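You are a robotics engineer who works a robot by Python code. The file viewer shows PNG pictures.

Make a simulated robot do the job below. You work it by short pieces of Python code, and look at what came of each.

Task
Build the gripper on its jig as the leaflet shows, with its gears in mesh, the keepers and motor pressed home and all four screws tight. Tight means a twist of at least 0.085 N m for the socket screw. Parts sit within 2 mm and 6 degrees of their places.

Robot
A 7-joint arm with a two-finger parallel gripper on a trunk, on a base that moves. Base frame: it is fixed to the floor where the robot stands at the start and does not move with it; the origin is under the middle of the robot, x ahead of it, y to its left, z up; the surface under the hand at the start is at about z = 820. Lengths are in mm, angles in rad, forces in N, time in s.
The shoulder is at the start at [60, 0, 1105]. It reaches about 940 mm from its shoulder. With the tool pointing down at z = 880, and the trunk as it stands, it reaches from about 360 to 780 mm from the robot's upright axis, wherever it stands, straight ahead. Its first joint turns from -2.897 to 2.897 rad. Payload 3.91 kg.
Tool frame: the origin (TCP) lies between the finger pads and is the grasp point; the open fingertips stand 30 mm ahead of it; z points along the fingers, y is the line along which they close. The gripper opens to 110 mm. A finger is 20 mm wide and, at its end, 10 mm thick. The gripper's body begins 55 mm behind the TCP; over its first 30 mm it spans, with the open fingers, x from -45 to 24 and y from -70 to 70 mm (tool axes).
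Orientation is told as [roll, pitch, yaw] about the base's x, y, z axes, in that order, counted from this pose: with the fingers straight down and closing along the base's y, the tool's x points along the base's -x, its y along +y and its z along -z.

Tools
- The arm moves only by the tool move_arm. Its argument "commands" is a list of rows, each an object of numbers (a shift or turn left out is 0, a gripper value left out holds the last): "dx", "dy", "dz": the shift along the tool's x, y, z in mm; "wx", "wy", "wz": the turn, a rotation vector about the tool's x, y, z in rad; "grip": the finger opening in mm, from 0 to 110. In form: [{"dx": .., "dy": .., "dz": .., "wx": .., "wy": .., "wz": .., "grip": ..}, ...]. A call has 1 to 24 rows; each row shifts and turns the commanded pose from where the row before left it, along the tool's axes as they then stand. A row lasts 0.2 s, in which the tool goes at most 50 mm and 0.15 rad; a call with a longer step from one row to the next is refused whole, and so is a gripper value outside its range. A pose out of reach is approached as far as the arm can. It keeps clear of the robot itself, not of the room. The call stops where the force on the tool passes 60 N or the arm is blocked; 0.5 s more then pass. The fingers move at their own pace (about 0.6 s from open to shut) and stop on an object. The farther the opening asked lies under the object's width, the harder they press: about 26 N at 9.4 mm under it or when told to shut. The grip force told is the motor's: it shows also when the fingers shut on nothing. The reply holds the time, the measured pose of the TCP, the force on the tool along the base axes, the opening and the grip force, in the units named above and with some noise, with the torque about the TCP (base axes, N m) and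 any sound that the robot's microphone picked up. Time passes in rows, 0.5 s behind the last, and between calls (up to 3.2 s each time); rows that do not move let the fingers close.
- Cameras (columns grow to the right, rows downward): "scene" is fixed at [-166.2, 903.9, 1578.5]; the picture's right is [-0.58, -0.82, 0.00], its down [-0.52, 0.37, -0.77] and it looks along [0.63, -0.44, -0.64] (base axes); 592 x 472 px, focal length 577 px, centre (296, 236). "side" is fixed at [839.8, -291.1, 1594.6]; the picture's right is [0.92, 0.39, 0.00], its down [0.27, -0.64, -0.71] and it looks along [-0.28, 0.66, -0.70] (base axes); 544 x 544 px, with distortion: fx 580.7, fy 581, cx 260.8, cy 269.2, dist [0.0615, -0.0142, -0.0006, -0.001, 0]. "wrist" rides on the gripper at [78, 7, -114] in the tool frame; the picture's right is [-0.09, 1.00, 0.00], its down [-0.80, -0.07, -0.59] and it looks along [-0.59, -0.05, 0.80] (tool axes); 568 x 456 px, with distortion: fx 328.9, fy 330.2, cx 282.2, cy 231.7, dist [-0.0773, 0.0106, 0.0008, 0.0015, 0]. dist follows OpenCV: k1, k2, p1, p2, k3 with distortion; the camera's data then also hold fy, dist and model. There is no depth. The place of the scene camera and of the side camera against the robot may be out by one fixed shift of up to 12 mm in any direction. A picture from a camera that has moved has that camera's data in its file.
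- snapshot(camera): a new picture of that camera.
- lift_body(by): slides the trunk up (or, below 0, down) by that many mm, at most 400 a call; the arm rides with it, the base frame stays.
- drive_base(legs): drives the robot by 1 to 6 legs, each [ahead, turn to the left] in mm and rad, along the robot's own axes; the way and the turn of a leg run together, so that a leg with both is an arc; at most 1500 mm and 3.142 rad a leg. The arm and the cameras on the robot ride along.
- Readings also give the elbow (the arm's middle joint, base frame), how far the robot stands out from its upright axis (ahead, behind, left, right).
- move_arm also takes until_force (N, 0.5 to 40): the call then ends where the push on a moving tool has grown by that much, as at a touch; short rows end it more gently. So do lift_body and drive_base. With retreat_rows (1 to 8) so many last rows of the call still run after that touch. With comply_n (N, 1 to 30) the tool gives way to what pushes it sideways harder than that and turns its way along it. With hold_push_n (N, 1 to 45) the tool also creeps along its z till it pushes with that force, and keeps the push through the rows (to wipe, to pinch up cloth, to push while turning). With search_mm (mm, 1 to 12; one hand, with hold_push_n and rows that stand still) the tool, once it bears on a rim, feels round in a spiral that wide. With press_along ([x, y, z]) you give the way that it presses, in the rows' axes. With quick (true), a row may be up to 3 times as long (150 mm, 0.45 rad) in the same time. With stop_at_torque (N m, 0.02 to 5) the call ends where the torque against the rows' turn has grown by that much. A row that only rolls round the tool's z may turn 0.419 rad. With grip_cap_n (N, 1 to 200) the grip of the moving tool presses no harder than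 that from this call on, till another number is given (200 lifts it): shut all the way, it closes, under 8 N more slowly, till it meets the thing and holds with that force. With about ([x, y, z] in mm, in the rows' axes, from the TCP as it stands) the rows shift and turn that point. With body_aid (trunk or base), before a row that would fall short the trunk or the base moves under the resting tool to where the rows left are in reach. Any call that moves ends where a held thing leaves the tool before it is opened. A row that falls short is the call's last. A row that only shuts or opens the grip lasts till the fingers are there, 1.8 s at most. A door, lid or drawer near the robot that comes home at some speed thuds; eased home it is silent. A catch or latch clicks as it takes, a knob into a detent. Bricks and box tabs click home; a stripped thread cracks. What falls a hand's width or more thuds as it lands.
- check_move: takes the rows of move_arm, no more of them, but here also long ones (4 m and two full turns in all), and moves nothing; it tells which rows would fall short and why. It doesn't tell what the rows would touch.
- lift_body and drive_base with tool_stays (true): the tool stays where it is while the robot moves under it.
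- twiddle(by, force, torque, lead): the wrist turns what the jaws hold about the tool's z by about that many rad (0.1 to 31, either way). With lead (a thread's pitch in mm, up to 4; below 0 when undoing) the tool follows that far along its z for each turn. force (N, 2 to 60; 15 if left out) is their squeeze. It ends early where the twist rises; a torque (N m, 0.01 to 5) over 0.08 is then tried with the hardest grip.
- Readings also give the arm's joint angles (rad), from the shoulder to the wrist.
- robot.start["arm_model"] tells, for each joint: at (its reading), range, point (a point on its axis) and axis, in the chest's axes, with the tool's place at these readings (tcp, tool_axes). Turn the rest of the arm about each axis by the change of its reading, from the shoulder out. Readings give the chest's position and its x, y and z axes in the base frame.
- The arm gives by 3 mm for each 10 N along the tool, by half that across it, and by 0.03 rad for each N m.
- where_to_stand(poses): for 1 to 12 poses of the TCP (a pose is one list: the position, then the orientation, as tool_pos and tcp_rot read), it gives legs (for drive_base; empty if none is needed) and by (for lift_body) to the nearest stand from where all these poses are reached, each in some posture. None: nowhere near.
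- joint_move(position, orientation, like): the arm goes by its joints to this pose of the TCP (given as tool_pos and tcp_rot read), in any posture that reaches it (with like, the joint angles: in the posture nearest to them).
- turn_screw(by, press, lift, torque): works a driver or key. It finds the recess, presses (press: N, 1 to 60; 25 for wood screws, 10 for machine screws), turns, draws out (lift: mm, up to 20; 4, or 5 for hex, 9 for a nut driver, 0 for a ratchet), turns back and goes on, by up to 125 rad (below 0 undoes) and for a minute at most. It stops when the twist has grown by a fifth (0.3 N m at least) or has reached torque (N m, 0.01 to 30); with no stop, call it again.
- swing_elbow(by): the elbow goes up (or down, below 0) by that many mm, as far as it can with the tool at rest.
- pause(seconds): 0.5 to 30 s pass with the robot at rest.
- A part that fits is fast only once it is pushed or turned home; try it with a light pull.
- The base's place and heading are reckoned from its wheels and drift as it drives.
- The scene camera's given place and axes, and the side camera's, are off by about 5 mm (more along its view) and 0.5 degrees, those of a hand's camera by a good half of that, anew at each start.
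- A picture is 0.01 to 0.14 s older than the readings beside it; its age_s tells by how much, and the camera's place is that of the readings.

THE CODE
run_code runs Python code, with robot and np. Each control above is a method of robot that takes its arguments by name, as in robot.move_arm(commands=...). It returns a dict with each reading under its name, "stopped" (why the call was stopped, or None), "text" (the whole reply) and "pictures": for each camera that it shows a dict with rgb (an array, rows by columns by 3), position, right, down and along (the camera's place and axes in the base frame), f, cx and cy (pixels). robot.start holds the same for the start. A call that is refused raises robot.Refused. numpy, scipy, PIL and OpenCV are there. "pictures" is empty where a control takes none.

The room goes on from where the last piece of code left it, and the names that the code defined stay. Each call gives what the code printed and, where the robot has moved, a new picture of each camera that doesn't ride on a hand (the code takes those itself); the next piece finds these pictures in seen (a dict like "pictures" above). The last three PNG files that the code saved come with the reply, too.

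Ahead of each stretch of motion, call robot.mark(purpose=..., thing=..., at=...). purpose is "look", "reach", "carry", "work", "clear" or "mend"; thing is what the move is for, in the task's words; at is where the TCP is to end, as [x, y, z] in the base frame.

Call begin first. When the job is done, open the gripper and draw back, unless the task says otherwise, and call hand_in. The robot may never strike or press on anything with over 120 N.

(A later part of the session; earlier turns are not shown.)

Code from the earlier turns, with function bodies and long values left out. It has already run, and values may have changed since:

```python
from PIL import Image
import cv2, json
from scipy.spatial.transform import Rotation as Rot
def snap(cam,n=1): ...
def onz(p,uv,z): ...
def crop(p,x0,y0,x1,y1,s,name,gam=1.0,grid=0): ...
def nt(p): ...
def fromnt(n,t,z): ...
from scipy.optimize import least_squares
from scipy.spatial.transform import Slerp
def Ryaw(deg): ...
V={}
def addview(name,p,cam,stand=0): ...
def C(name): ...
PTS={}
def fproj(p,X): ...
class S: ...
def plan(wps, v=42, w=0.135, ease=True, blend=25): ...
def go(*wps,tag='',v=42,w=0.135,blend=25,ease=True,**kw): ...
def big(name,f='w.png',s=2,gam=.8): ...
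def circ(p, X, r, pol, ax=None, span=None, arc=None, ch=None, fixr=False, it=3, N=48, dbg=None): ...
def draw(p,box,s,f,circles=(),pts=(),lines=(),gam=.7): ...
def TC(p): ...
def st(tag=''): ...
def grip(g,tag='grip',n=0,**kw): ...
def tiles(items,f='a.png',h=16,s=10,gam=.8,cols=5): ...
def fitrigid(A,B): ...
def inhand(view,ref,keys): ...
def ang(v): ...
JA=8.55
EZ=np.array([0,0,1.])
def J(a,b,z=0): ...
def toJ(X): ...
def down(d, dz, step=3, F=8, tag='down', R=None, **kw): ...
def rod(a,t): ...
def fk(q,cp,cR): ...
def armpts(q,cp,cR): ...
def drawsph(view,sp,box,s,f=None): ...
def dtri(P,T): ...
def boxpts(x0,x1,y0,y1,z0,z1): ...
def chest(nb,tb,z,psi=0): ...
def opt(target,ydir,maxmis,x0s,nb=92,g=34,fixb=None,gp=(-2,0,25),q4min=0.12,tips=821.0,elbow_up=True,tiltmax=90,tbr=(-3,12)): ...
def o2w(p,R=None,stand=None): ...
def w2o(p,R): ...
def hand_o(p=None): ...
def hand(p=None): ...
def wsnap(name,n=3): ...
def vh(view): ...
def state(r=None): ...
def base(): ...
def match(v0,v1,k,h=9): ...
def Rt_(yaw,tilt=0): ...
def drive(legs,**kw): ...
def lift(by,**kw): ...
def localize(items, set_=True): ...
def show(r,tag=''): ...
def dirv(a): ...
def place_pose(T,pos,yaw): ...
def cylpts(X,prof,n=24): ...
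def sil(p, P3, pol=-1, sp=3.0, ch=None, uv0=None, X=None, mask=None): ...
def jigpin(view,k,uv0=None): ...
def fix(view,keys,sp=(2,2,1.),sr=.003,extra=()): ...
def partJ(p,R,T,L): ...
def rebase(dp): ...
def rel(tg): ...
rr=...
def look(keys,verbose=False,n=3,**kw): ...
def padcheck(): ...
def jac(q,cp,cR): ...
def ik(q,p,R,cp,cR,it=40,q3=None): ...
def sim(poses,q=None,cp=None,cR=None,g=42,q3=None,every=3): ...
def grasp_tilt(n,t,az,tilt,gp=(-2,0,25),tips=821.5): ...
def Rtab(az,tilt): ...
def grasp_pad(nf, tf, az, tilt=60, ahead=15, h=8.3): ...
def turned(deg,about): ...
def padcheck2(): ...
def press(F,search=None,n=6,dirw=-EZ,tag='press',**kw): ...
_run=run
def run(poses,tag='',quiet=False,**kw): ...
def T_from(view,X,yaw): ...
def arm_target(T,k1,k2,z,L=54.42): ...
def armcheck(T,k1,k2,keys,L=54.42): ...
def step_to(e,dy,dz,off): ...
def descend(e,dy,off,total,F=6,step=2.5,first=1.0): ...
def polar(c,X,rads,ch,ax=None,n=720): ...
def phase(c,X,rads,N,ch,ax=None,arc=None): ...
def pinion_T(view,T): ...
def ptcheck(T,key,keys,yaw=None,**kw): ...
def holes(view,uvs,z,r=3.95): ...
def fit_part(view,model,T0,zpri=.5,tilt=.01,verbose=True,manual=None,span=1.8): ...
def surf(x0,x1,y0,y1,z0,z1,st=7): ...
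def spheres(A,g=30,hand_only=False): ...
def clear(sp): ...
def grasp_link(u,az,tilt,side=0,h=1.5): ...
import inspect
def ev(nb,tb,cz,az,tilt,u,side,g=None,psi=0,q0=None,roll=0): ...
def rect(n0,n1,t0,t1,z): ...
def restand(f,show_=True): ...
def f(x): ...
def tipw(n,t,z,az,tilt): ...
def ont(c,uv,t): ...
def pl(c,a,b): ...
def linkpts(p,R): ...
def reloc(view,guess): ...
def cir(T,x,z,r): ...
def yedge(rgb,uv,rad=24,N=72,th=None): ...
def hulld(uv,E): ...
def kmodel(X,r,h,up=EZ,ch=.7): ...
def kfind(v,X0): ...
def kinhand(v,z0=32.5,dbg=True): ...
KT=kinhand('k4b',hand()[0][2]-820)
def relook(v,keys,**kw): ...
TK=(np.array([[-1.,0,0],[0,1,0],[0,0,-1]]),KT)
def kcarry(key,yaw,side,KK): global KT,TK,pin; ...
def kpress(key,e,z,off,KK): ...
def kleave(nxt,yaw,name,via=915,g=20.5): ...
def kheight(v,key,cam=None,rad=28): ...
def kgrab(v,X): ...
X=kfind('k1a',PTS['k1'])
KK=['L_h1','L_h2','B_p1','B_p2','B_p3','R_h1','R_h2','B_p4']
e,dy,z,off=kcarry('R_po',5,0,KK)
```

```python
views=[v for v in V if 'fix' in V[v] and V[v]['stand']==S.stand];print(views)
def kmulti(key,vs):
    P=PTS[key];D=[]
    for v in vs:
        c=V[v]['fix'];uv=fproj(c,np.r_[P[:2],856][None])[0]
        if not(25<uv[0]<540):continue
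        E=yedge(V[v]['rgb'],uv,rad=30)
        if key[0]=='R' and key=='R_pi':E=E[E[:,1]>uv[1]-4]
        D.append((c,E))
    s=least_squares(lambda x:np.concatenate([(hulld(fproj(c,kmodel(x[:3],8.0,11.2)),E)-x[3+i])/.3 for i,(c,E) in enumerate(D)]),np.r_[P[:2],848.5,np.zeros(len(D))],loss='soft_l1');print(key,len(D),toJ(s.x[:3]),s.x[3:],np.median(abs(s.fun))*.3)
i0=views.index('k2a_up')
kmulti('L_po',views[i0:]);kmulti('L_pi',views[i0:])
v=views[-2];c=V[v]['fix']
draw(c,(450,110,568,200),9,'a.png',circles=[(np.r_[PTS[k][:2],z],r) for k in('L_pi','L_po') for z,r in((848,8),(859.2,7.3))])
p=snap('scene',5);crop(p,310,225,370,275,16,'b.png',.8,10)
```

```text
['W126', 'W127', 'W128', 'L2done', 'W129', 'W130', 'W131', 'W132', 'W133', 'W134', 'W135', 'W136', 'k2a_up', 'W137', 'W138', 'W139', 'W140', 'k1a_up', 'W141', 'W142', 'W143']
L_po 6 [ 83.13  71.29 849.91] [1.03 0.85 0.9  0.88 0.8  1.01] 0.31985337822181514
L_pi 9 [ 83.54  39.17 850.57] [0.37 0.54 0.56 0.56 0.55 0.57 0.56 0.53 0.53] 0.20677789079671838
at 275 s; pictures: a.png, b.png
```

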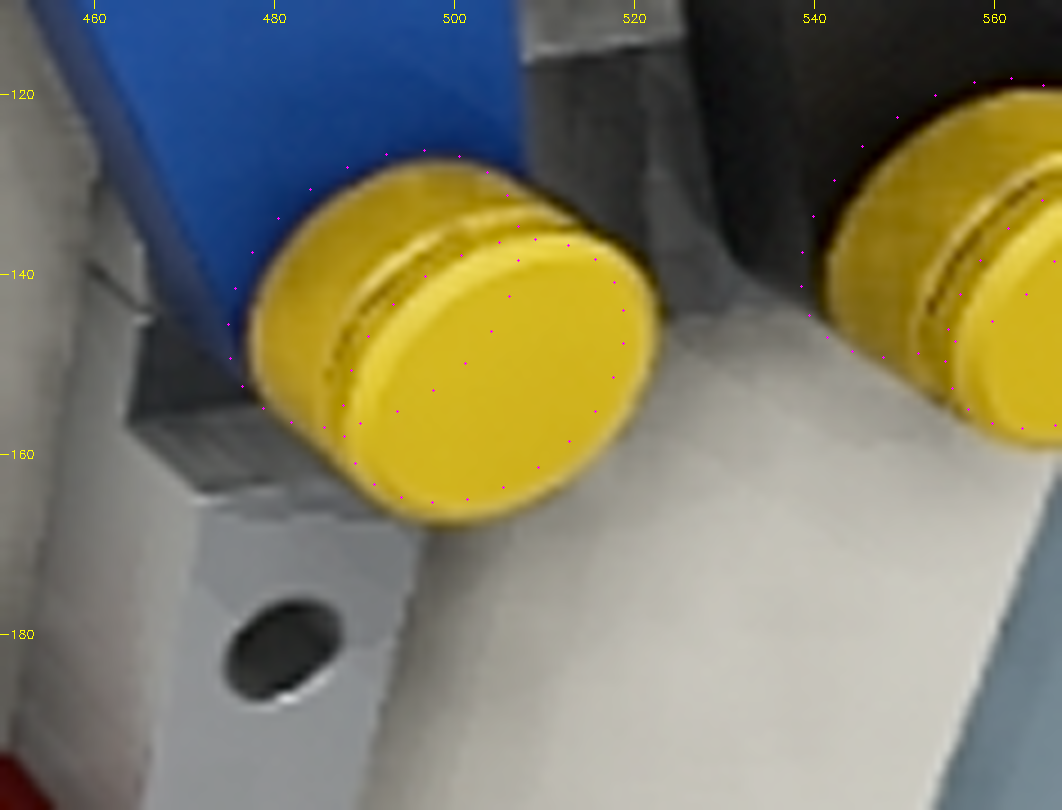

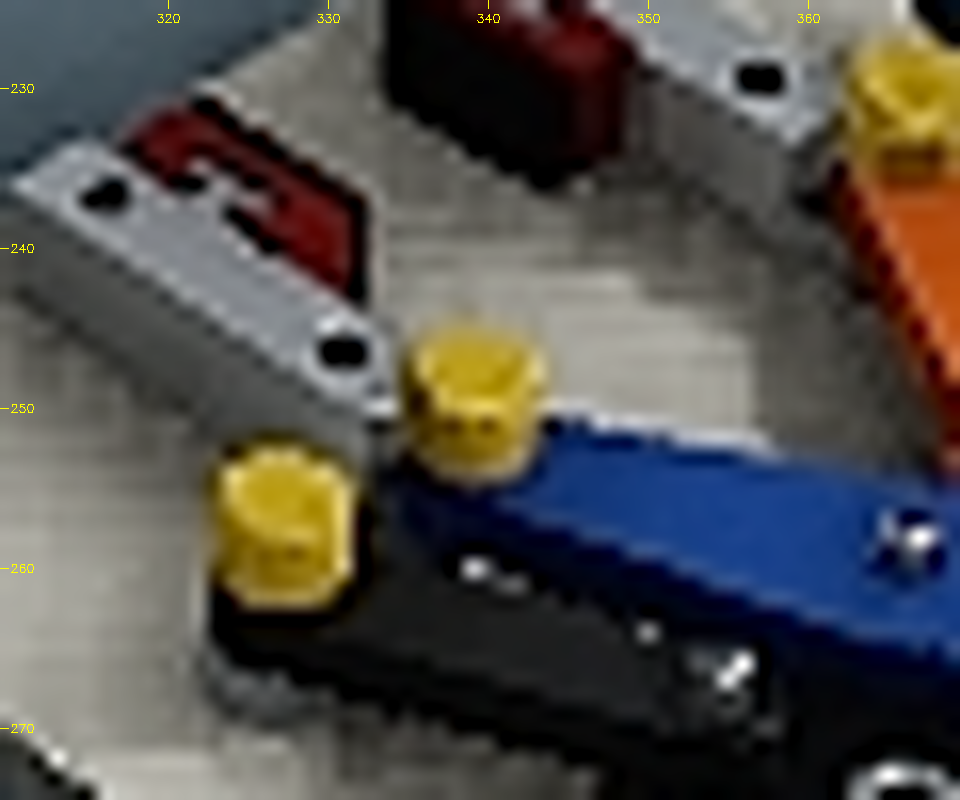

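```python
r=press(28,n=10)
print(r['text'][:420])
e,dy,z,off=ptcheck(TK,'R_po',KK);kinhand(S.v,KT[2])
```

```text
press t 277.5 pos [476.36 240.43 880.33] rot [-0.05  0.13  5.32] err [0. 0. 0.] F [-3.5, -2.1, 30.1] T [-0.02, 0.21, 0.02] open 14.8 26.1 
   > mean force: [-3.39, -1.79, 22.91]
t: 277.5
tool_pos: [496.5, 240.1, 879.3]
tcp_rot: [0.0, 0.003, 0.077]
ft_force: [-3.5, -2.1, 30.1]
mean force: [-3.39, -1.79, 22.91]
ft_torque: [-0.02, 0.21, 0.02]
opening: 14.8
grasp_force: 26.1
joint angles: [0.148, 0.424, 0.075, 2.077, -0.052, 0.646, 0.026]
elbow: [257.3, 217.6, 1343.3]
joints allow a turn about the tool's z of: [4.014, -4.014]
trunk travel left (down, up): [-456.0, 154.0]
robot x, y, heading: [13
fix [-0.68  0.36  0.21] [-0.28  0.05 -0.53] res [-0.4 -0.1  0.  -0.2 -0.   0.5  0.8 -0.1  0.8  0.2 -0.1  0.2 -0.9 -0.4]
part [ 83.96 -72.25 847.42] e [-0.36  1.  ] dyaw 0.00
in hand [ 4.3   0.43 27.24] 26 0.3082371412459964
at 278 s; pictures: scene, side, a.png
```

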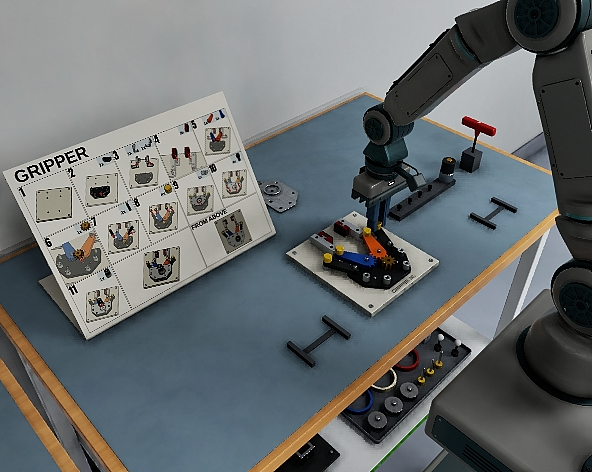

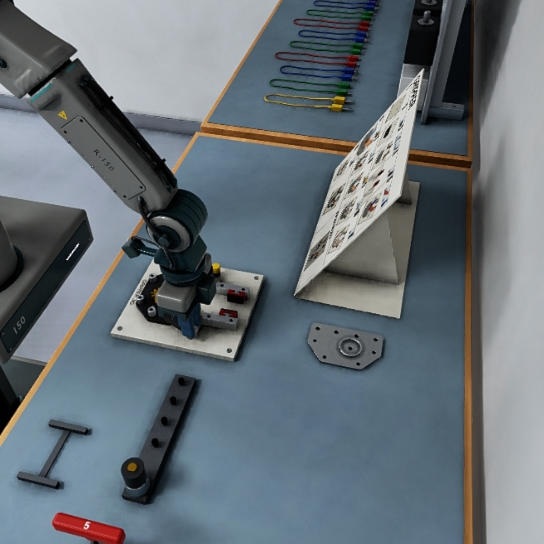

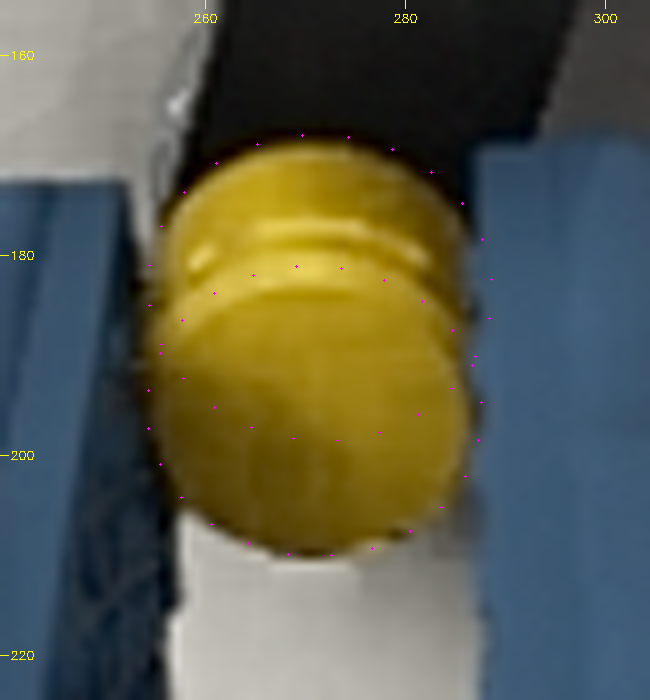

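```python
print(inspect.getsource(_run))
print(r['text'][420:])
rr=robot.snapshot(camera='wrist');print(rr['ft_force'],rr['tool_pos'])
```

```text
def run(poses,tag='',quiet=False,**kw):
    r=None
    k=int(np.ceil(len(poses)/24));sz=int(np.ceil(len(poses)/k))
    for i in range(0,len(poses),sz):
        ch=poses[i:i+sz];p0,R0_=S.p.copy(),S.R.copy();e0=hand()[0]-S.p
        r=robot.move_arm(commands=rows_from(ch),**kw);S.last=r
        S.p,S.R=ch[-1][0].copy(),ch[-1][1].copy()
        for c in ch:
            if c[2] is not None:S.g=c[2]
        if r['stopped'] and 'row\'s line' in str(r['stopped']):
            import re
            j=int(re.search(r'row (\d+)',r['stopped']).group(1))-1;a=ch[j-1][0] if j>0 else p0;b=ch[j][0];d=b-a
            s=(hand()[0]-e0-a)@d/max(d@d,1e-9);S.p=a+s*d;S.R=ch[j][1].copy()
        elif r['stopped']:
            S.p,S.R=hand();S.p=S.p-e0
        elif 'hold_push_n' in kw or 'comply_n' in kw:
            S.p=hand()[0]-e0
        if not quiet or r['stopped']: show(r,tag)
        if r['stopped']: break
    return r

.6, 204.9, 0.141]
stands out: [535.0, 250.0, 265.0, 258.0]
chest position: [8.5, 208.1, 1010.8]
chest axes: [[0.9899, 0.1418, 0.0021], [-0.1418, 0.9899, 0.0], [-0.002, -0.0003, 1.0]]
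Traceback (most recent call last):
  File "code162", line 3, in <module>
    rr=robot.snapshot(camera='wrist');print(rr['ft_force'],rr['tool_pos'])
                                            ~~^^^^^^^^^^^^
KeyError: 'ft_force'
at 278 s; pictures: none, as the robot has not moved
```

```python
rr=robot.pause(seconds=.5);print(rr['ft_force'],rr.get('mean force'),rr['tool_pos'])
```

```text
[-4.0, -2.0, 30.3] [-4.34, -2.29, 29.77] [496.5, 240.1, 879.2]
at 278 s; pictures: scene, side
```

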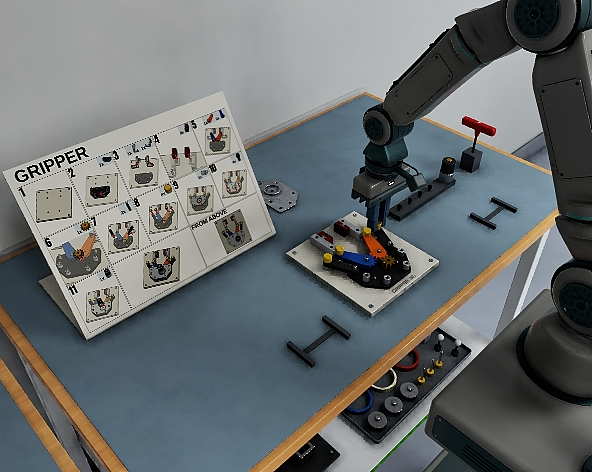

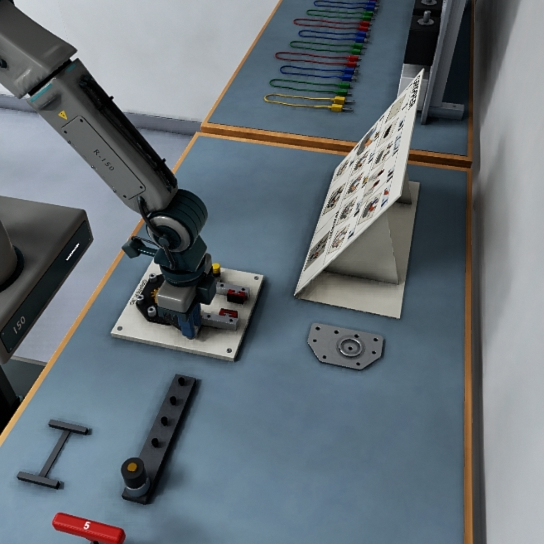

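```python
robot.mark(purpose='clear',thing='keeper',at=[float(x) for x in S.p+[0,0,32]])
S.p=S.p-[0,0,9.]
run([(S.p+[0,0,5],S.R,None),(S.p+[0,0,8.5],S.R,None),(S.p+[0,0,8.5],S.R,20.5)],'ease')
go((S.p+[0,0,32],None,None),v=24)
wsnap('Kdone');big('Kdone','w.png')
a=V['k1a']['rgb'][0:250,440:568];b=V['cov0']['rgb'][0:250,440:568]
im=np.hstack([cv2.resize(x,None,fx=4,fy=4,interpolation=cv2.INTER_CUBIC) for x in(a,b)]);Image.fromarray(im).save('a.png')
p=snap('side',5);addview('sideC',p,'side');crop(p,300,315,395,378,11,'b.png',.8,10)
for k in['c_1','c_2','c_3','c_4','c_s1','c_s2','c_s3']:print(k,nt(PTS[k]),PTS[k][2])
```

```text
ease t 279.0 pos [477.17 240.5  876.64] rot [-0.05  0.12  5.14] err [ 0.81  0.07 -3.19] F [-0.2, -0.6, -1.2] T [0.0, -0.03, -0.04] open 20.6 0.1 
 t 280.2 pos [476.59 239.13 909.01] rot [-0.08  0.08  5.21] err [ 0.23 -1.31 -2.82] F [0.8, -0.4, 0.7] T [0.02, -0.02, 0.0] open 20.6 0.2 
c_1 [709.69 241.79] 824.0509665129146
c_2 [741.81 241.46] 824.453074844339
c_3 [775.93 240.92] 825.3034522694084
c_4 [808.66 241.3 ] 824.8075197506681
c_s1 [709.76 213.89] 823.9293994002492
c_s2 [731.   184.01] 824.4526425205859
c_s3 [786.79 183.45] 825.0617108378699
at 280 s; pictures: scene, side, w.png, a.png, b.png
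```

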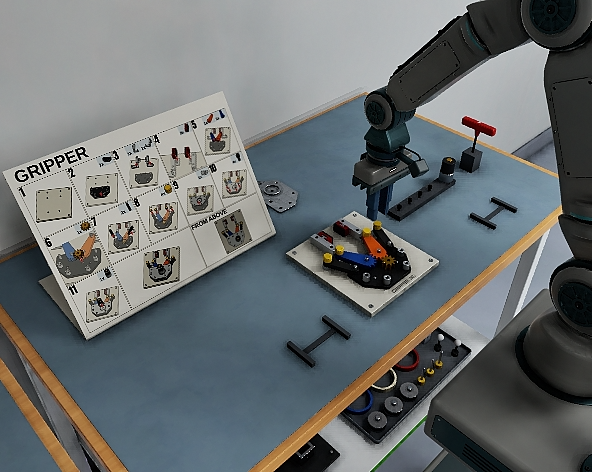

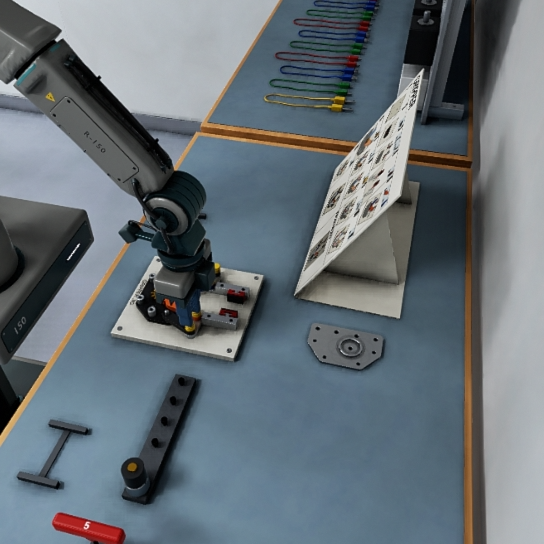

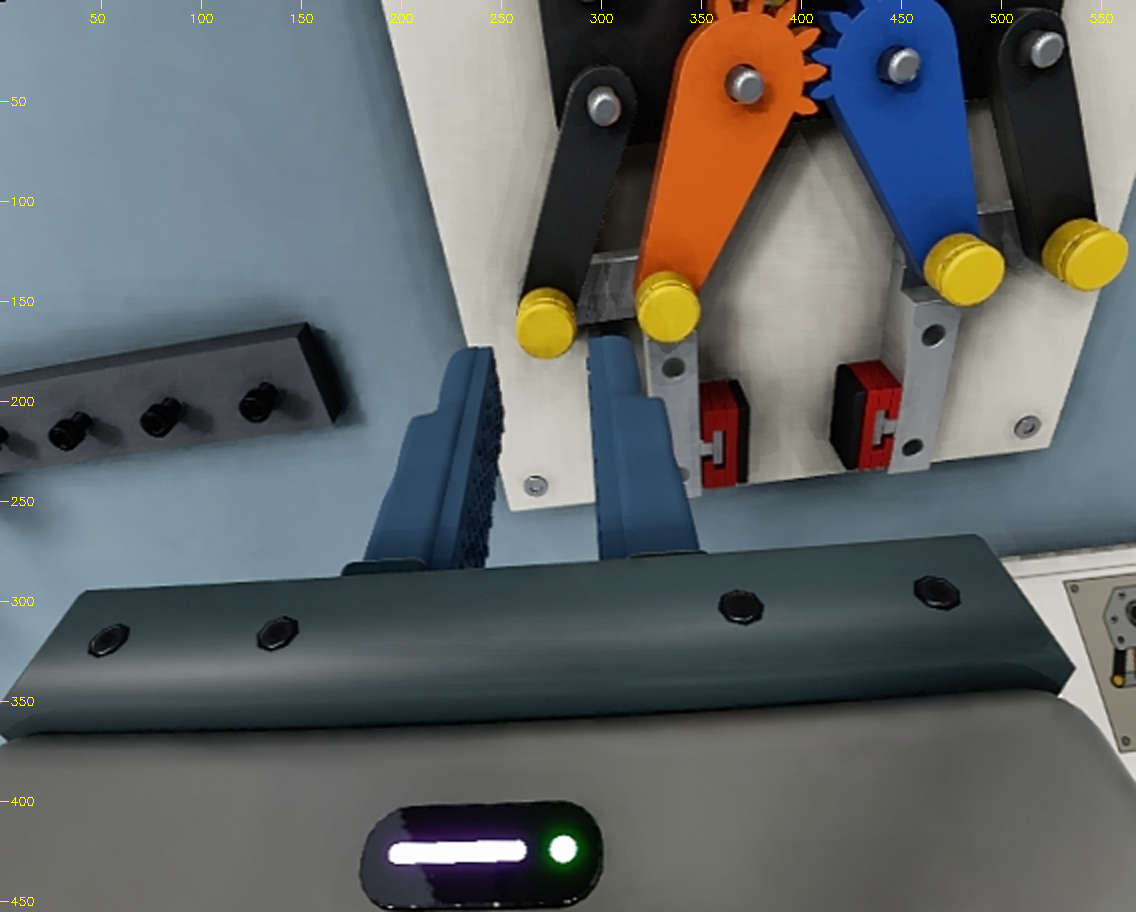

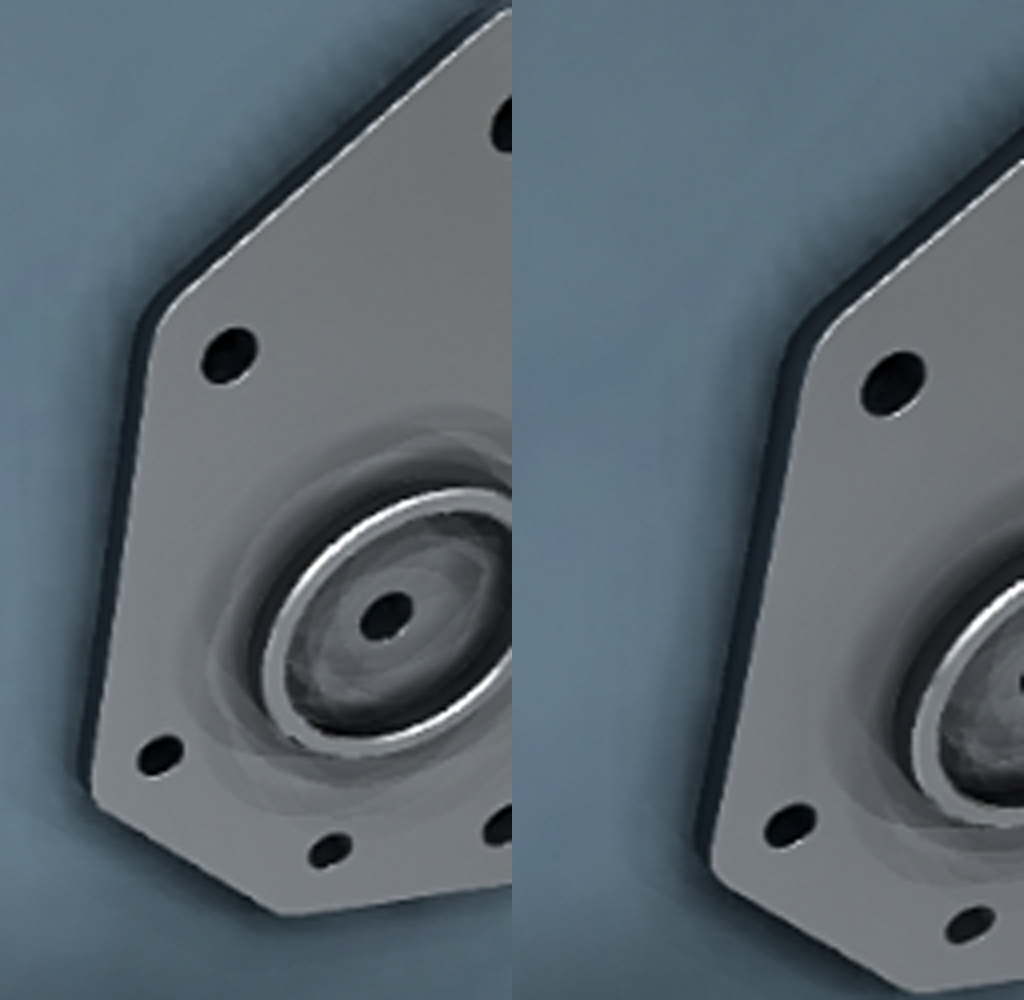

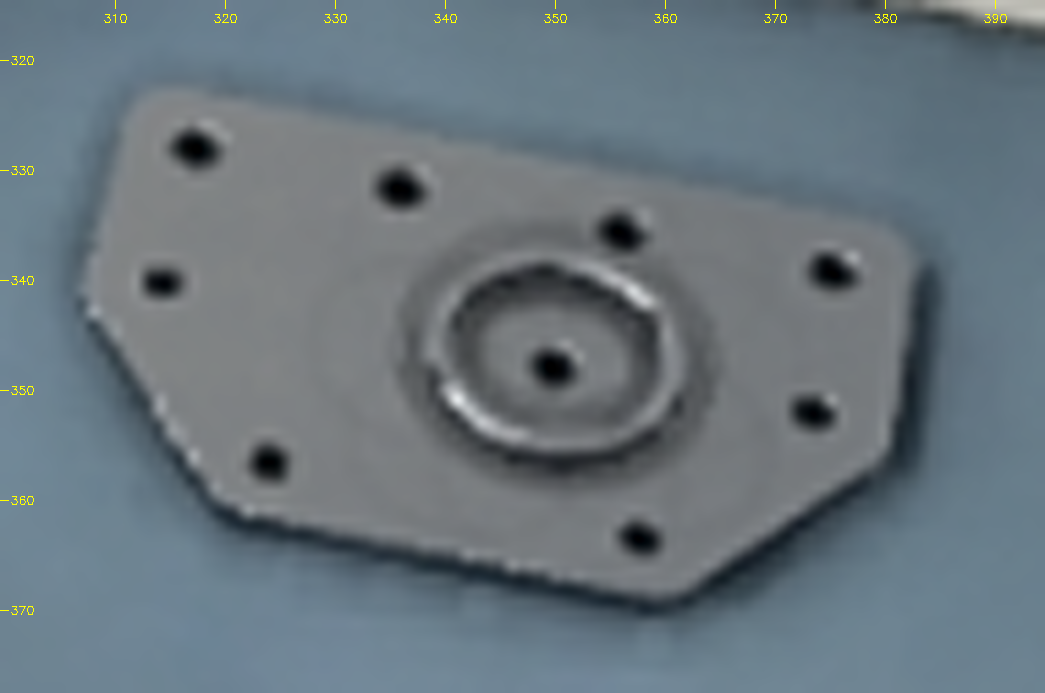

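```python
c=C('k1a');zt=819.3+4
H={}
for k,uv,r in(('s2',(497.3,88.6),3.3),('s3',(480,188.4),3.3),('pp',(536.2,153.5),3.5),('s4',(522,212),3.3)):
    X,rr,res=circ(c,onz(c,uv,zt),r,-1);H[k]=X;print(k,nt(X),rr)
print(np.linalg.norm(H['s2']-H['s3']),np.linalg.norm(H['s3']-H['s4']))
for h in(3,4,5):
    print(h,circ(c,H['pp']+[0,0,h],18,1,arc=(180,330),span=2.)[0]-H['pp']-[0,0,h],circ(c,H['pp']+[0,0,h],18,1,arc=(180,330),span=2.)[1:])
# cover frame: a along +t, b along -n
u=(H['s3']-H['s2']);u/=np.linalg.norm(u);ca=np.cross(EZ,u);cb=-u;co=(H['s2']+H['s3'])/2+24.1*ca+.25*cb
CJ=lambda X:np.array([(X-co)@ca,(X-co)@cb,X[2]])
print({k:CJ(v) for k,v in H.items()},ang(ca)-JA)
for uv in((478,85),(470,130),(464,190),(466,203),(510,228),(560,222),(530,32)):print(uv,CJ(onz(c,uv,zt)))
cs=C('sideC')
for uv in((317.2,328),(335.9,331.7),(355.9,335.6),(375,339.2),(314.2,340.2),(373.4,352),(324,356.6),(357.7,363.4),(349.7,348),(320,323),(370,333.2),(330,363),(350,367.2),(309.2,333),(381.5,348)):print(uv,CJ(onz(cs,uv,824.4)))
draw(c,(440,60,568,240),6,'a.png',circles=[(H['pp']+[0,0,4],18),(H['pp']+[0,0,4],15.3),(H['pp'],18)],lines=[[co-34*ca+28*cb-[0,0,z],co-34*ca-28*cb-[0,0,z]] for z in(0,4)])
```

```text
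s2 [730.59 181.43] 3.2803469545474666
s3 [786.15 181.88] 3.272309015041962
pp [768.91 210.19] 3.539110798195541
s4 [807.73 211.78] 3.243507839190874
55.56255048919844 36.87408006561449
3 [0.57 1.2  0.  ] (np.float64(19.33530884977668), np.float64(0.04486834696382218))
4 [0.11 0.33 0.  ] (np.float64(19.21629275609654), np.float64(0.04379684205293083))
5 [-0.33 -0.53  0.  ] (np.float64(19.10114526720109), np.float64(0.04258675230853228))
{'s2': array([-24.1 ,  27.53, 823.3 ]), 's3': array([-24.1 , -28.03, 823.3 ]), 'pp': array([  4.35, -11.02, 823.3 ]), 's4': array([  5.63, -49.85, 823.3 ])} 90.46205850264705
(478, 85) [-33.65  30.59 823.3 ]
(470, 130) [-34.68   8.39 823.3 ]
(464, 190) [-33.17 -27.48 823.3 ]
(466, 203) [-30.73 -36.76 823.3 ]
(510, 228) [  0.64 -60.99 823.3 ]
(560, 222) [ 33.09 -62.2  823.3 ]
(530, 32) [-12.8   50.65 823.3 ]
(317.2, 328) [ 35.86  48.43 824.4 ]
(335.9, 331.7) [ 35.51  15.8  824.4 ]
(355.9, 335.6) [ 35.29 -18.61 824.4 ]
(375, 339.2) [ 35.36 -50.97 824.4 ]
(314.2, 340.2) [  8.13  48.66 824.4 ]
(373.4, 352) [  7.49 -51.26 824.4 ]
(324, 356.6) [-21.93  26.78 824.4 ]
(357.7, 363.4) [-22.12 -28.92 824.4 ]
(349.7, 348) [  6.2  -11.97 824.4 ]
(320, 323) [ 48.2   45.68 824.4 ]
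(370, 333.2) [ 46.42 -41.31 824.4 ]
(330, 363) [-32.37  15.09 824.4 ]
(350, 367.2) [-32.74 -17.76 824.4 ]
(309.2, 333) [ 21.55  59.8  824.4 ]
(381.5, 348) [ 19.18 -63.46 824.4 ]
at 280 s; pictures: a.png
```

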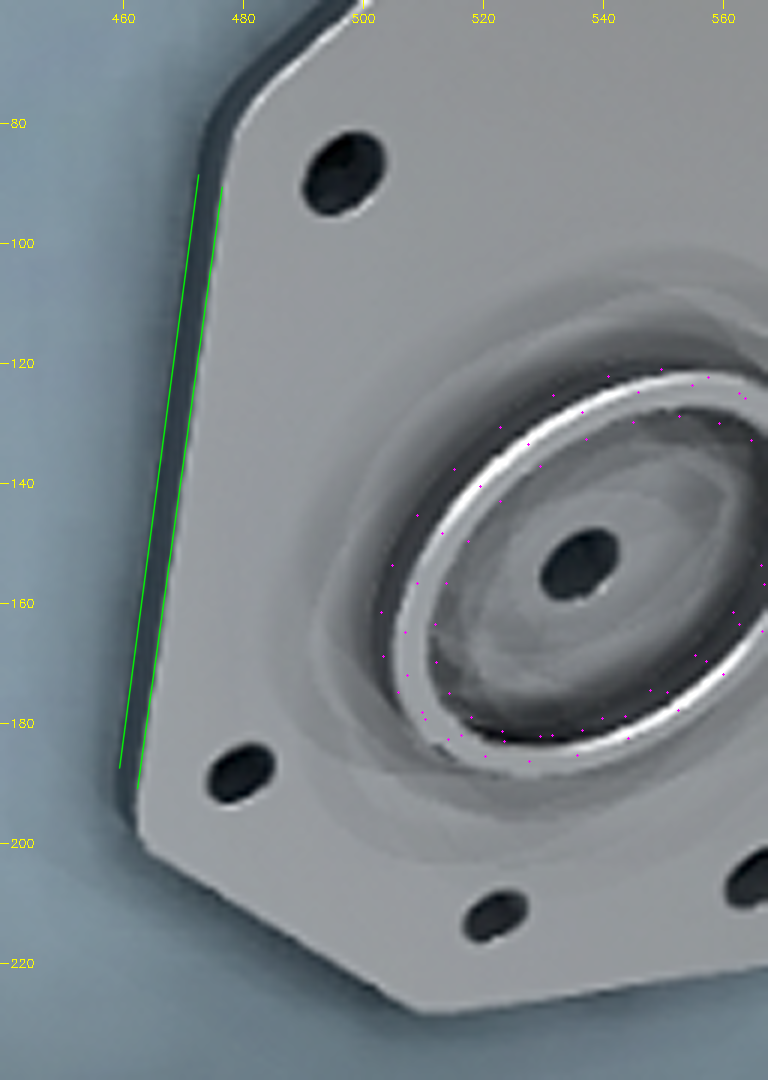

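```python
S.p=S.p+[0,0,-2.8]
cc=co+5.5*ca-1*cb+.5*(PTS['c_s2']-H['s2'])*[1,1,0];print(nt(cc))
robot.mark(purpose='reach',thing='cover',at=[float(cc[0]),float(cc[1]),851.])
RC=Ryaw(ang(ca)-90)
WP=[(np.r_[S.p[:2]*.5+cc[:2]*.5,912],None,96),(np.r_[cc[:2],876],RC,None)]
ps=plan(WP,v=42,blend=60);sim(ps,g=96,every=3)
run(ps,'to cover');wsnap('cv1',4);big('cv1')
```

```text
[759.09 212.55]
0 [527. 171. 910.] e 0.0 {'board': 148, 'gus': 227, 'wall': 410} low 964 q [ 0.14  0.4   0.08  1.99 -0.05  0.76  0.03] el [ 261.  179. 1344.]
3 [637. 190. 907.] e 0.0 {'board': 64, 'gus': 151, 'wall': 300} low 962 q [ 0.08  0.64  0.08  1.58 -0.06  0.93  0.08] el [ 335.  184. 1292.]
6 [743. 210. 881.] e 0.0 {'board': 33, 'gus': 113, 'wall': 195} low 936 q [ 0.04  0.96  0.09  1.05 -0.08  1.14  0.06] el [ 410.  194. 1199.]
7 [759. 213. 876.] e 0.0 {'board': 34, 'gus': 109, 'wall': 179} low 931 q [ 0.03  1.02  0.09  0.95 -0.08  1.18  0.05] el [ 421.  196. 1178.]
to cover t 282.3 pos [720.94 322.8  875.35] rot [-0.08  0.27  8.8 ] err [ 1.89 -0.24 -0.65] F [1.0, 0.4, -0.7] T [0.02, 0.0, 0.0] open 96.3 0.1
at 282 s; pictures: scene, side, w.png
```

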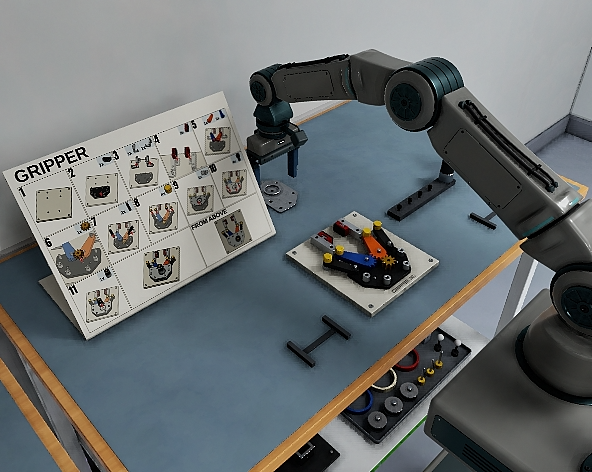

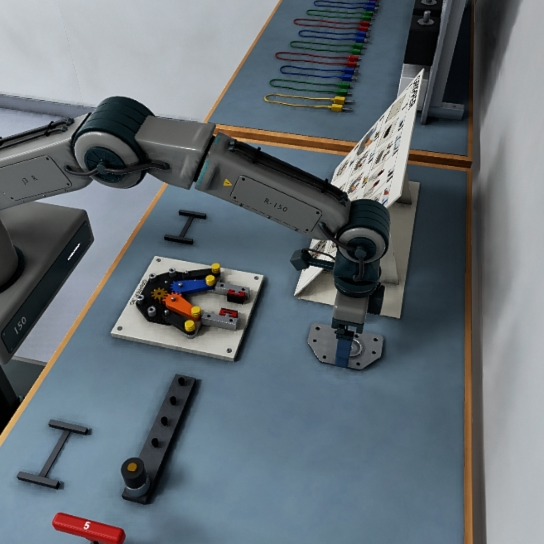

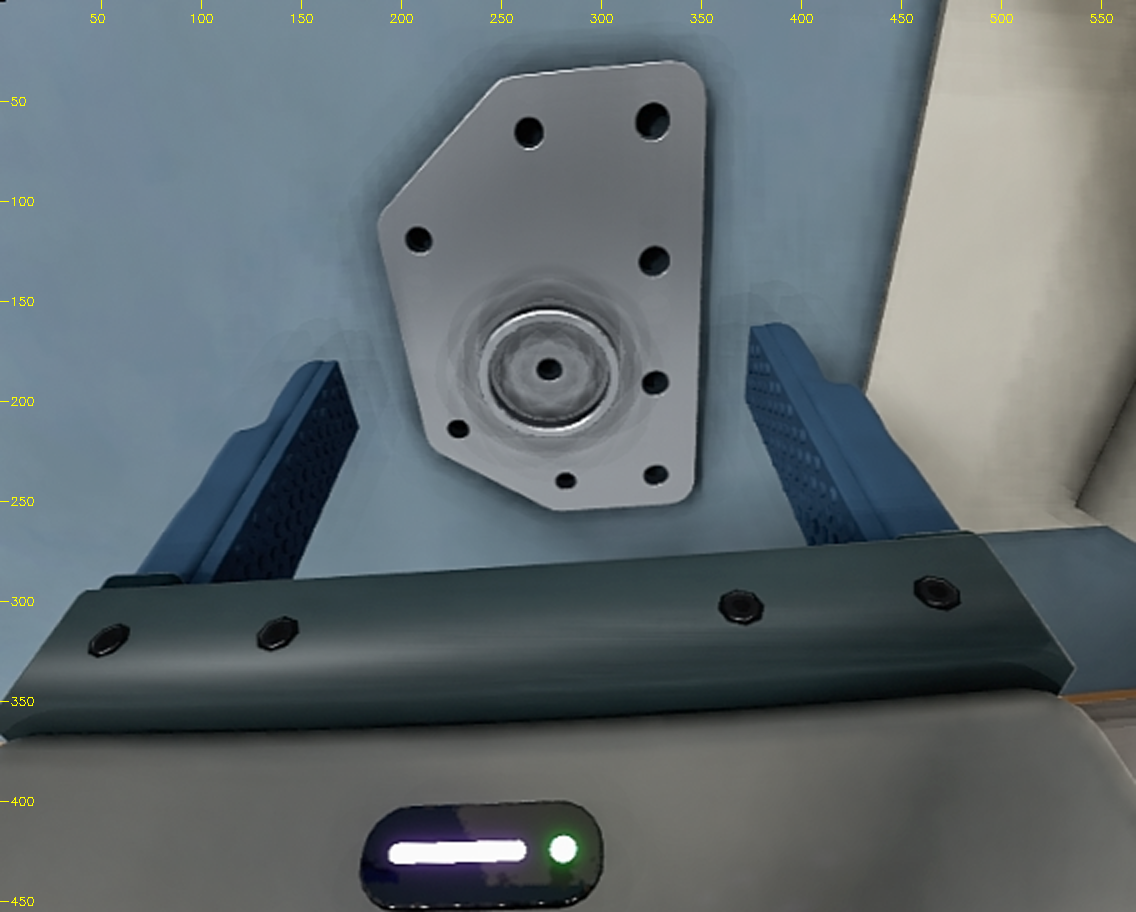

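```python
CM={k:(np.array([a,b,4.]),r,-1) for k,(a,b,r) in dict(p1=(33.7,49.9,3.9),p2=(33.7,17.4,3.9),p3=(33.7,-17.4,3.9),p4=(33.7,-49.9,3.9),s1=(5.8,49.8,3.3),s4=(5.8,-49.8,3.3),s2=(-24.1,27.85,3.3),s3=(-24.1,-27.85,3.3),pp=(4.5,-10.9,3.55)).items()}
c=C('cv1');X=onz(c,(274,184.3),824);yaw=ang(ca)
T0=T_from('cv1',np.r_[(X-4.5*ca+10.9*cb)[:2],820],yaw)
TCV=fit_part('cv1',CM,T0,zpri=3,tilt=.005,span=2.5)
print(TCV)
tc=TC(V['cv1']);inv=lambda uv,z:TCV[0].T@(onz(tc,uv,(TCV[0]@[0,0,z]+TCV[1])[2])-TCV[1])
for uv in((352.5,70),(350,140),(348,220),(191,125),(213,210)):print(inv(uv,4))
```

```text
p1 [50.96 28.84 51.54] r 3.87 res 0.03
   p2 [18.88 28.84 51.39] r 3.85 res 0.03
   p3 [-15.72  28.86  51.23] r 3.79 res 0.05
   p4 [-47.93  28.91  51.08] r 3.83 res 0.06
   s1 [50.93  1.2  51.58] r 3.27 res 0.05
   s4 [-47.74   1.27  51.12] r 3.24 res 0.06
   s2 [ 29.28 -28.38  51.52] r 3.27 res 0.06
   s3 [-26.11 -28.36  51.26] r 3.23 res 0.05
   pp [-9.03 -0.04 51.3 ] r 3.49 res 0.07
in hand shift [-0.   -0.98 -1.59] [-0.11 -0.08 -0.2 ] res [-0.  -0.2  0.   0.1  0.  -0.1 -0.  -0.   0.  -0.  -0.   0.   0.1  0.2 -0.1 -0.2  0.   0.3]
(array([[ 0.  ,  1.  ,  0.01],
       [ 1.  , -0.  , -0.  ],
       [-0.  ,  0.01, -1.  ]]), array([ 0.83, -4.66, 56.95]))
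[45.78 44.81  4.17]
[45.59 11.33  3.95]
[ 46.11 -38.41   3.62]
[-33.57  26.17   4.26]
[-32.8  -24.4    3.93]
at 282 s; pictures: none, as the robot has not moved
```

```python
d=TCV[0]@[6.2,-1,0]+TCV[1];print(d)
tg=S.p+S.R@[d[0],d[1],d[2]-30-.6];p0=S.p.copy()
ps=[(np.r_[tg[:2],p0[2]+(tg[2]-p0[2])*s],S.R,None) for s in(.3,.6,.8,.9,.96,1)]
run(ps,'dn',until_force=3)
wsnap('cv2',3);T1=fit_part('cv2',CM,(TCV[0],TCV[1]-S.R.T@(S.p-p0)),zpri=3,tilt=.005,span=2.5,verbose=False);print(T1[0]@[6.2,-1,0]+T1[1])
```

```text
[-0.16  1.54 56.93]
dn t 284.0 pos [719.83 324.12 849.79] rot [-0.09  0.16  8.74] err [ 0.86 -0.47  0.11] F [0.0, 0.1, 0.7] T [0.05, 0.0, -0.01] open 96.3 0.1 
in hand shift [ 0.45 -1.31 -0.67] [0.09 0.06 0.04] res [ 0.  -0.3 -0.   0.  -0.1 -0.1  0.   0.1  0.1  0.1 -0.  -0.   0.1  0.   0.  -0.1 -0.   0.2]
[-1.31  0.46 31.27]
at 284 s; pictures: scene, side
```

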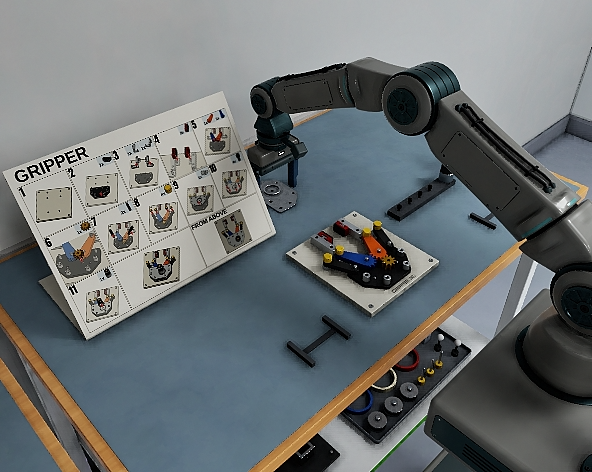

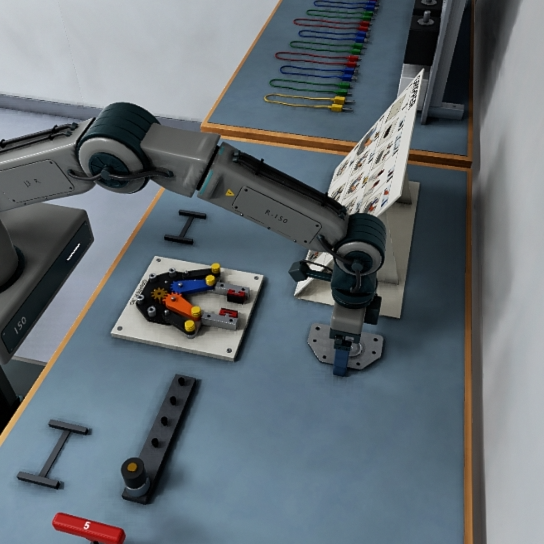

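```python
run([(S.p-[0,0,1.],S.R,None)],'dn',until_force=3)
grip(60)
wsnap('cv3',3);T1=fit_part('cv3',CM,T1,zpri=3,tilt=.005,span=2.,verbose=False);print(T1[0]@[6.2,-1,0]+T1[1])
BJ=np.array([PTS[k] for k in('B_p1','B_p2','B_p3','B_p4','B_s1','B_s4','B_s2','B_s3')]);CMa=np.array([CM[k][0][:2] for k in('p1','p2','p3','p4','s1','s4','s2','s3')])
Bj=toJ(BJ)[:,:2];f=lambda x:((CMa@rod(EZ,x[2])[:2,:2].T+x[:2])-Bj).ravel();s=least_squares(f,[0,0,0]);print(s.x,s.fun.round(2));COV=s.x
pt,Rt=place_pose(T1,J(COV[0],COV[1],852),JA+np.degrees(COV[2]))
robot.mark(purpose='carry',thing='cover',at=[float(x) for x in pt])
go((S.p+[0,0,22],None,None),v=15,tag='lift')
wsnap('cv4',3);T1=fit_part('cv4',CM,T1,zpri=3,tilt=.01,span=2.,verbose=False);print(T1[0]@[6.2,-1,0]+T1[1]);big('cv4')
```

```text
dn t 284.4 pos [719.58 323.81 849.72] rot [-0.05  0.14  8.75] err [ 0.61 -0.78  1.05] F [-0.6, 0.1, 2.2] T [0.12, 0.05, 0.01] open 96.2 0.0 
grip t 285.0 pos [719.67 323.37 849.02] rot [ 0.01 -0.01  8.75] err [ 0.7  -1.22  0.34] F [0.8, 0.6, 1.7] T [0.11, 0.13, 0.02] open 79.8 26.0 
   > mean force: [-0.22, 0.06, 2.31]
in hand shift [-0.12 -0.01  0.49] [0.12 0.14 0.  ] res [-0.1 -0.2 -0.   0.1 -0.  -0.1  0.   0.2  0.1  0.1  0.  -0.1  0.1  0.1 -0.  -0.2 -0.   0.2]
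[-1.31  0.33 30.8 ]
[-0.02 -0.09  0.  ] [ 0.01  0.05 -0.22 -0.11 -0.13 -0.19  0.33 -0.05  0.04  0.11 -0.01 -0.02  0.01  0.11 -0.03  0.1 ]
lift t 286.1 pos [717.85 325.13 870.26] rot [0.05 0.02 8.83] err [-1.12  0.53 -0.41] F [-0.1, 0.5, -1.5] T [-0.01, 0.03, -0.01] open 79.6 26.1 
in hand shift [0.06 0.05 0.06] [-0.01  0.03 -0.  ] res [-0.  -0.2  0.  -0.  -0.  -0.1  0.   0.1  0.1  0.1 -0.  -0.1  0.1  0.1 -0.1 -0.2 -0.1  0.2]
[-1.27  0.39 30.74]
at 286 s; pictures: scene, side, w.png
```

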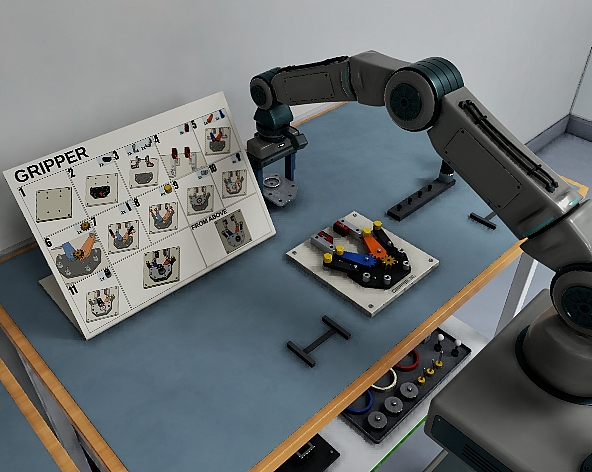

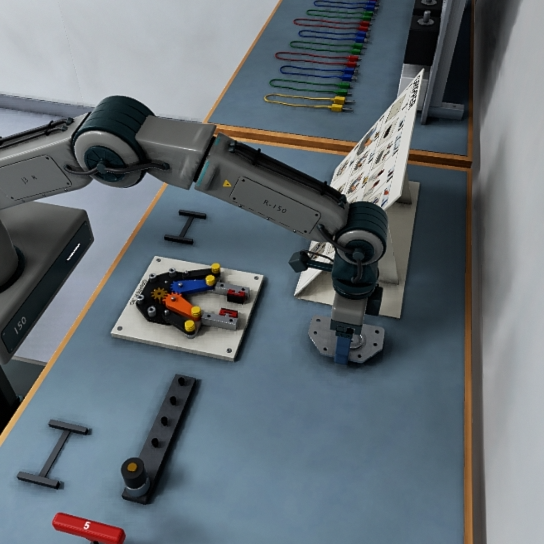

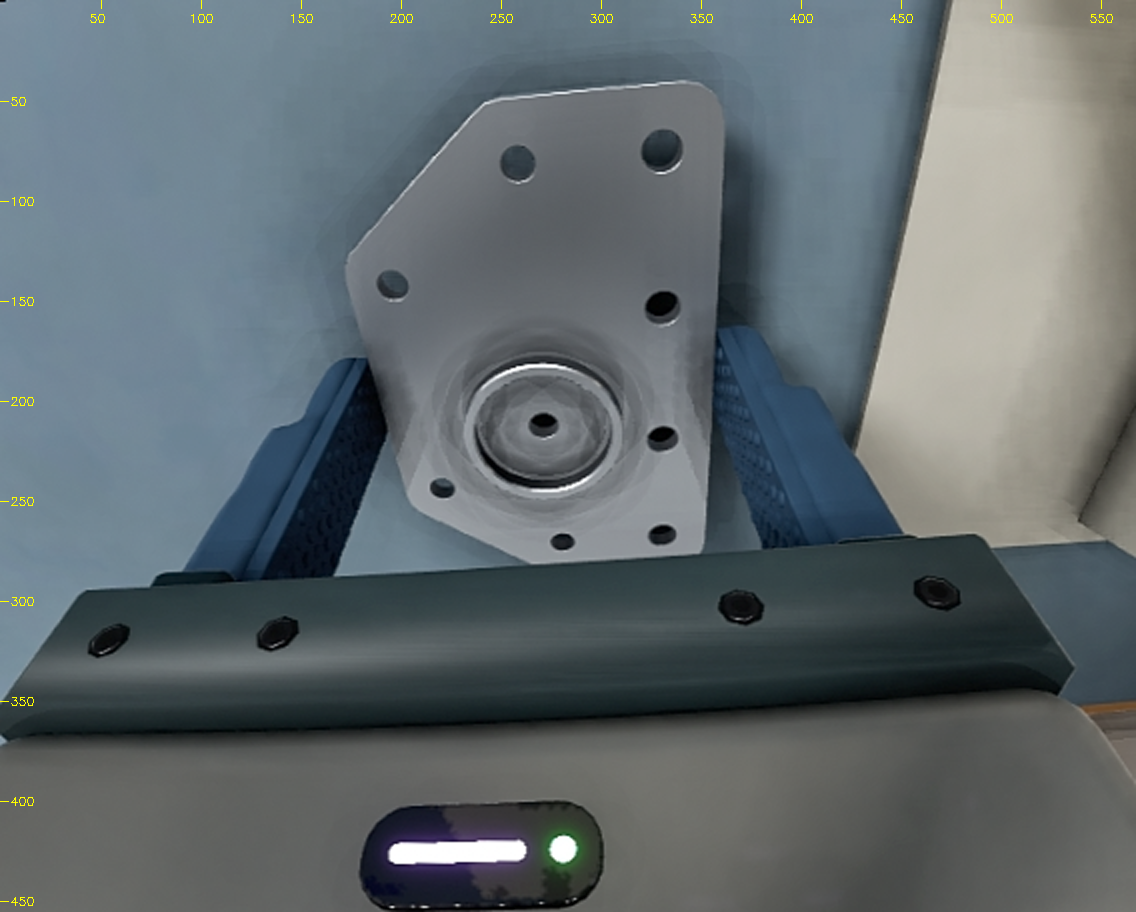

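```python
crop(V['st3'],125,25,205,105,10,'a.png',.7,10)
pt,Rt=place_pose(T1,J(COV[0],COV[1],852),JA+np.degrees(COV[2]));print(nt(pt),pt[2])
sl=Slerp([0,1],Rot.from_matrix([S.R,Rt]))
WP=[(np.r_[S.p[:2]*.75+pt[:2]*.25,915],sl(.15).as_matrix(),None),(np.r_[pt[:2]+fromnt(20,0,0)[:2],915],sl(.95).as_matrix(),None),(pt+[0,0,13],Rt,None)]
ps=plan(WP,v=32,w=.13,blend=30);sim(ps,g=80,every=4)
run(ps,'carry');wsnap('cv5',3);big('cv5')
```

```text
[425.77 239.56] 882.7392344853646
0 [744. 215. 879.] e 0.0 {'board': 31, 'gus': 114, 'wall': 193} low 934 q [ 0.02  0.96  0.07  1.05 -0.07  1.14  0.09] el [ 411.  199. 1197.]
4 [642. 223. 915.] e 0.0 {'board': 42, 'gus': 128, 'wall': 292} low 970 q [-0.04  0.64 -0.01  1.55  0.01  0.95  0.45] el [ 335.  212. 1292.]
8 [550. 231. 915.] e 0.0 {'board': 95, 'gus': 171, 'wall': 374} low 970 q [-0.16  0.44 -0.12  1.91  0.08  0.8   0.91] el [ 273.  228. 1337.]
12 [458. 239. 915.] e 0.0 {'board': 166, 'gus': 236, 'wall': 466} low 970 q [-0.31  0.26 -0.24  2.21  0.1   0.68  1.42] el [ 208.  233. 1368.]
14 [426. 240. 896.] e 0.0 {'board': 190, 'gus': 260, 'wall': 501} low 951 q [-0.34  0.24 -0.26  2.32  0.12  0.59  1.57] el [ 199.  234. 1371.]
carry t 289.5 pos [385.93 300.32 894.13] rot [  0.23   0.18 -81.24] err [ 0.5   0.12 -1.61] F [0.4, 0.4, -1.3] T [-0.01, -0.01, -0.04] open 79.6 25.8
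at 289 s; pictures: scene, side, a.png, w.png
```

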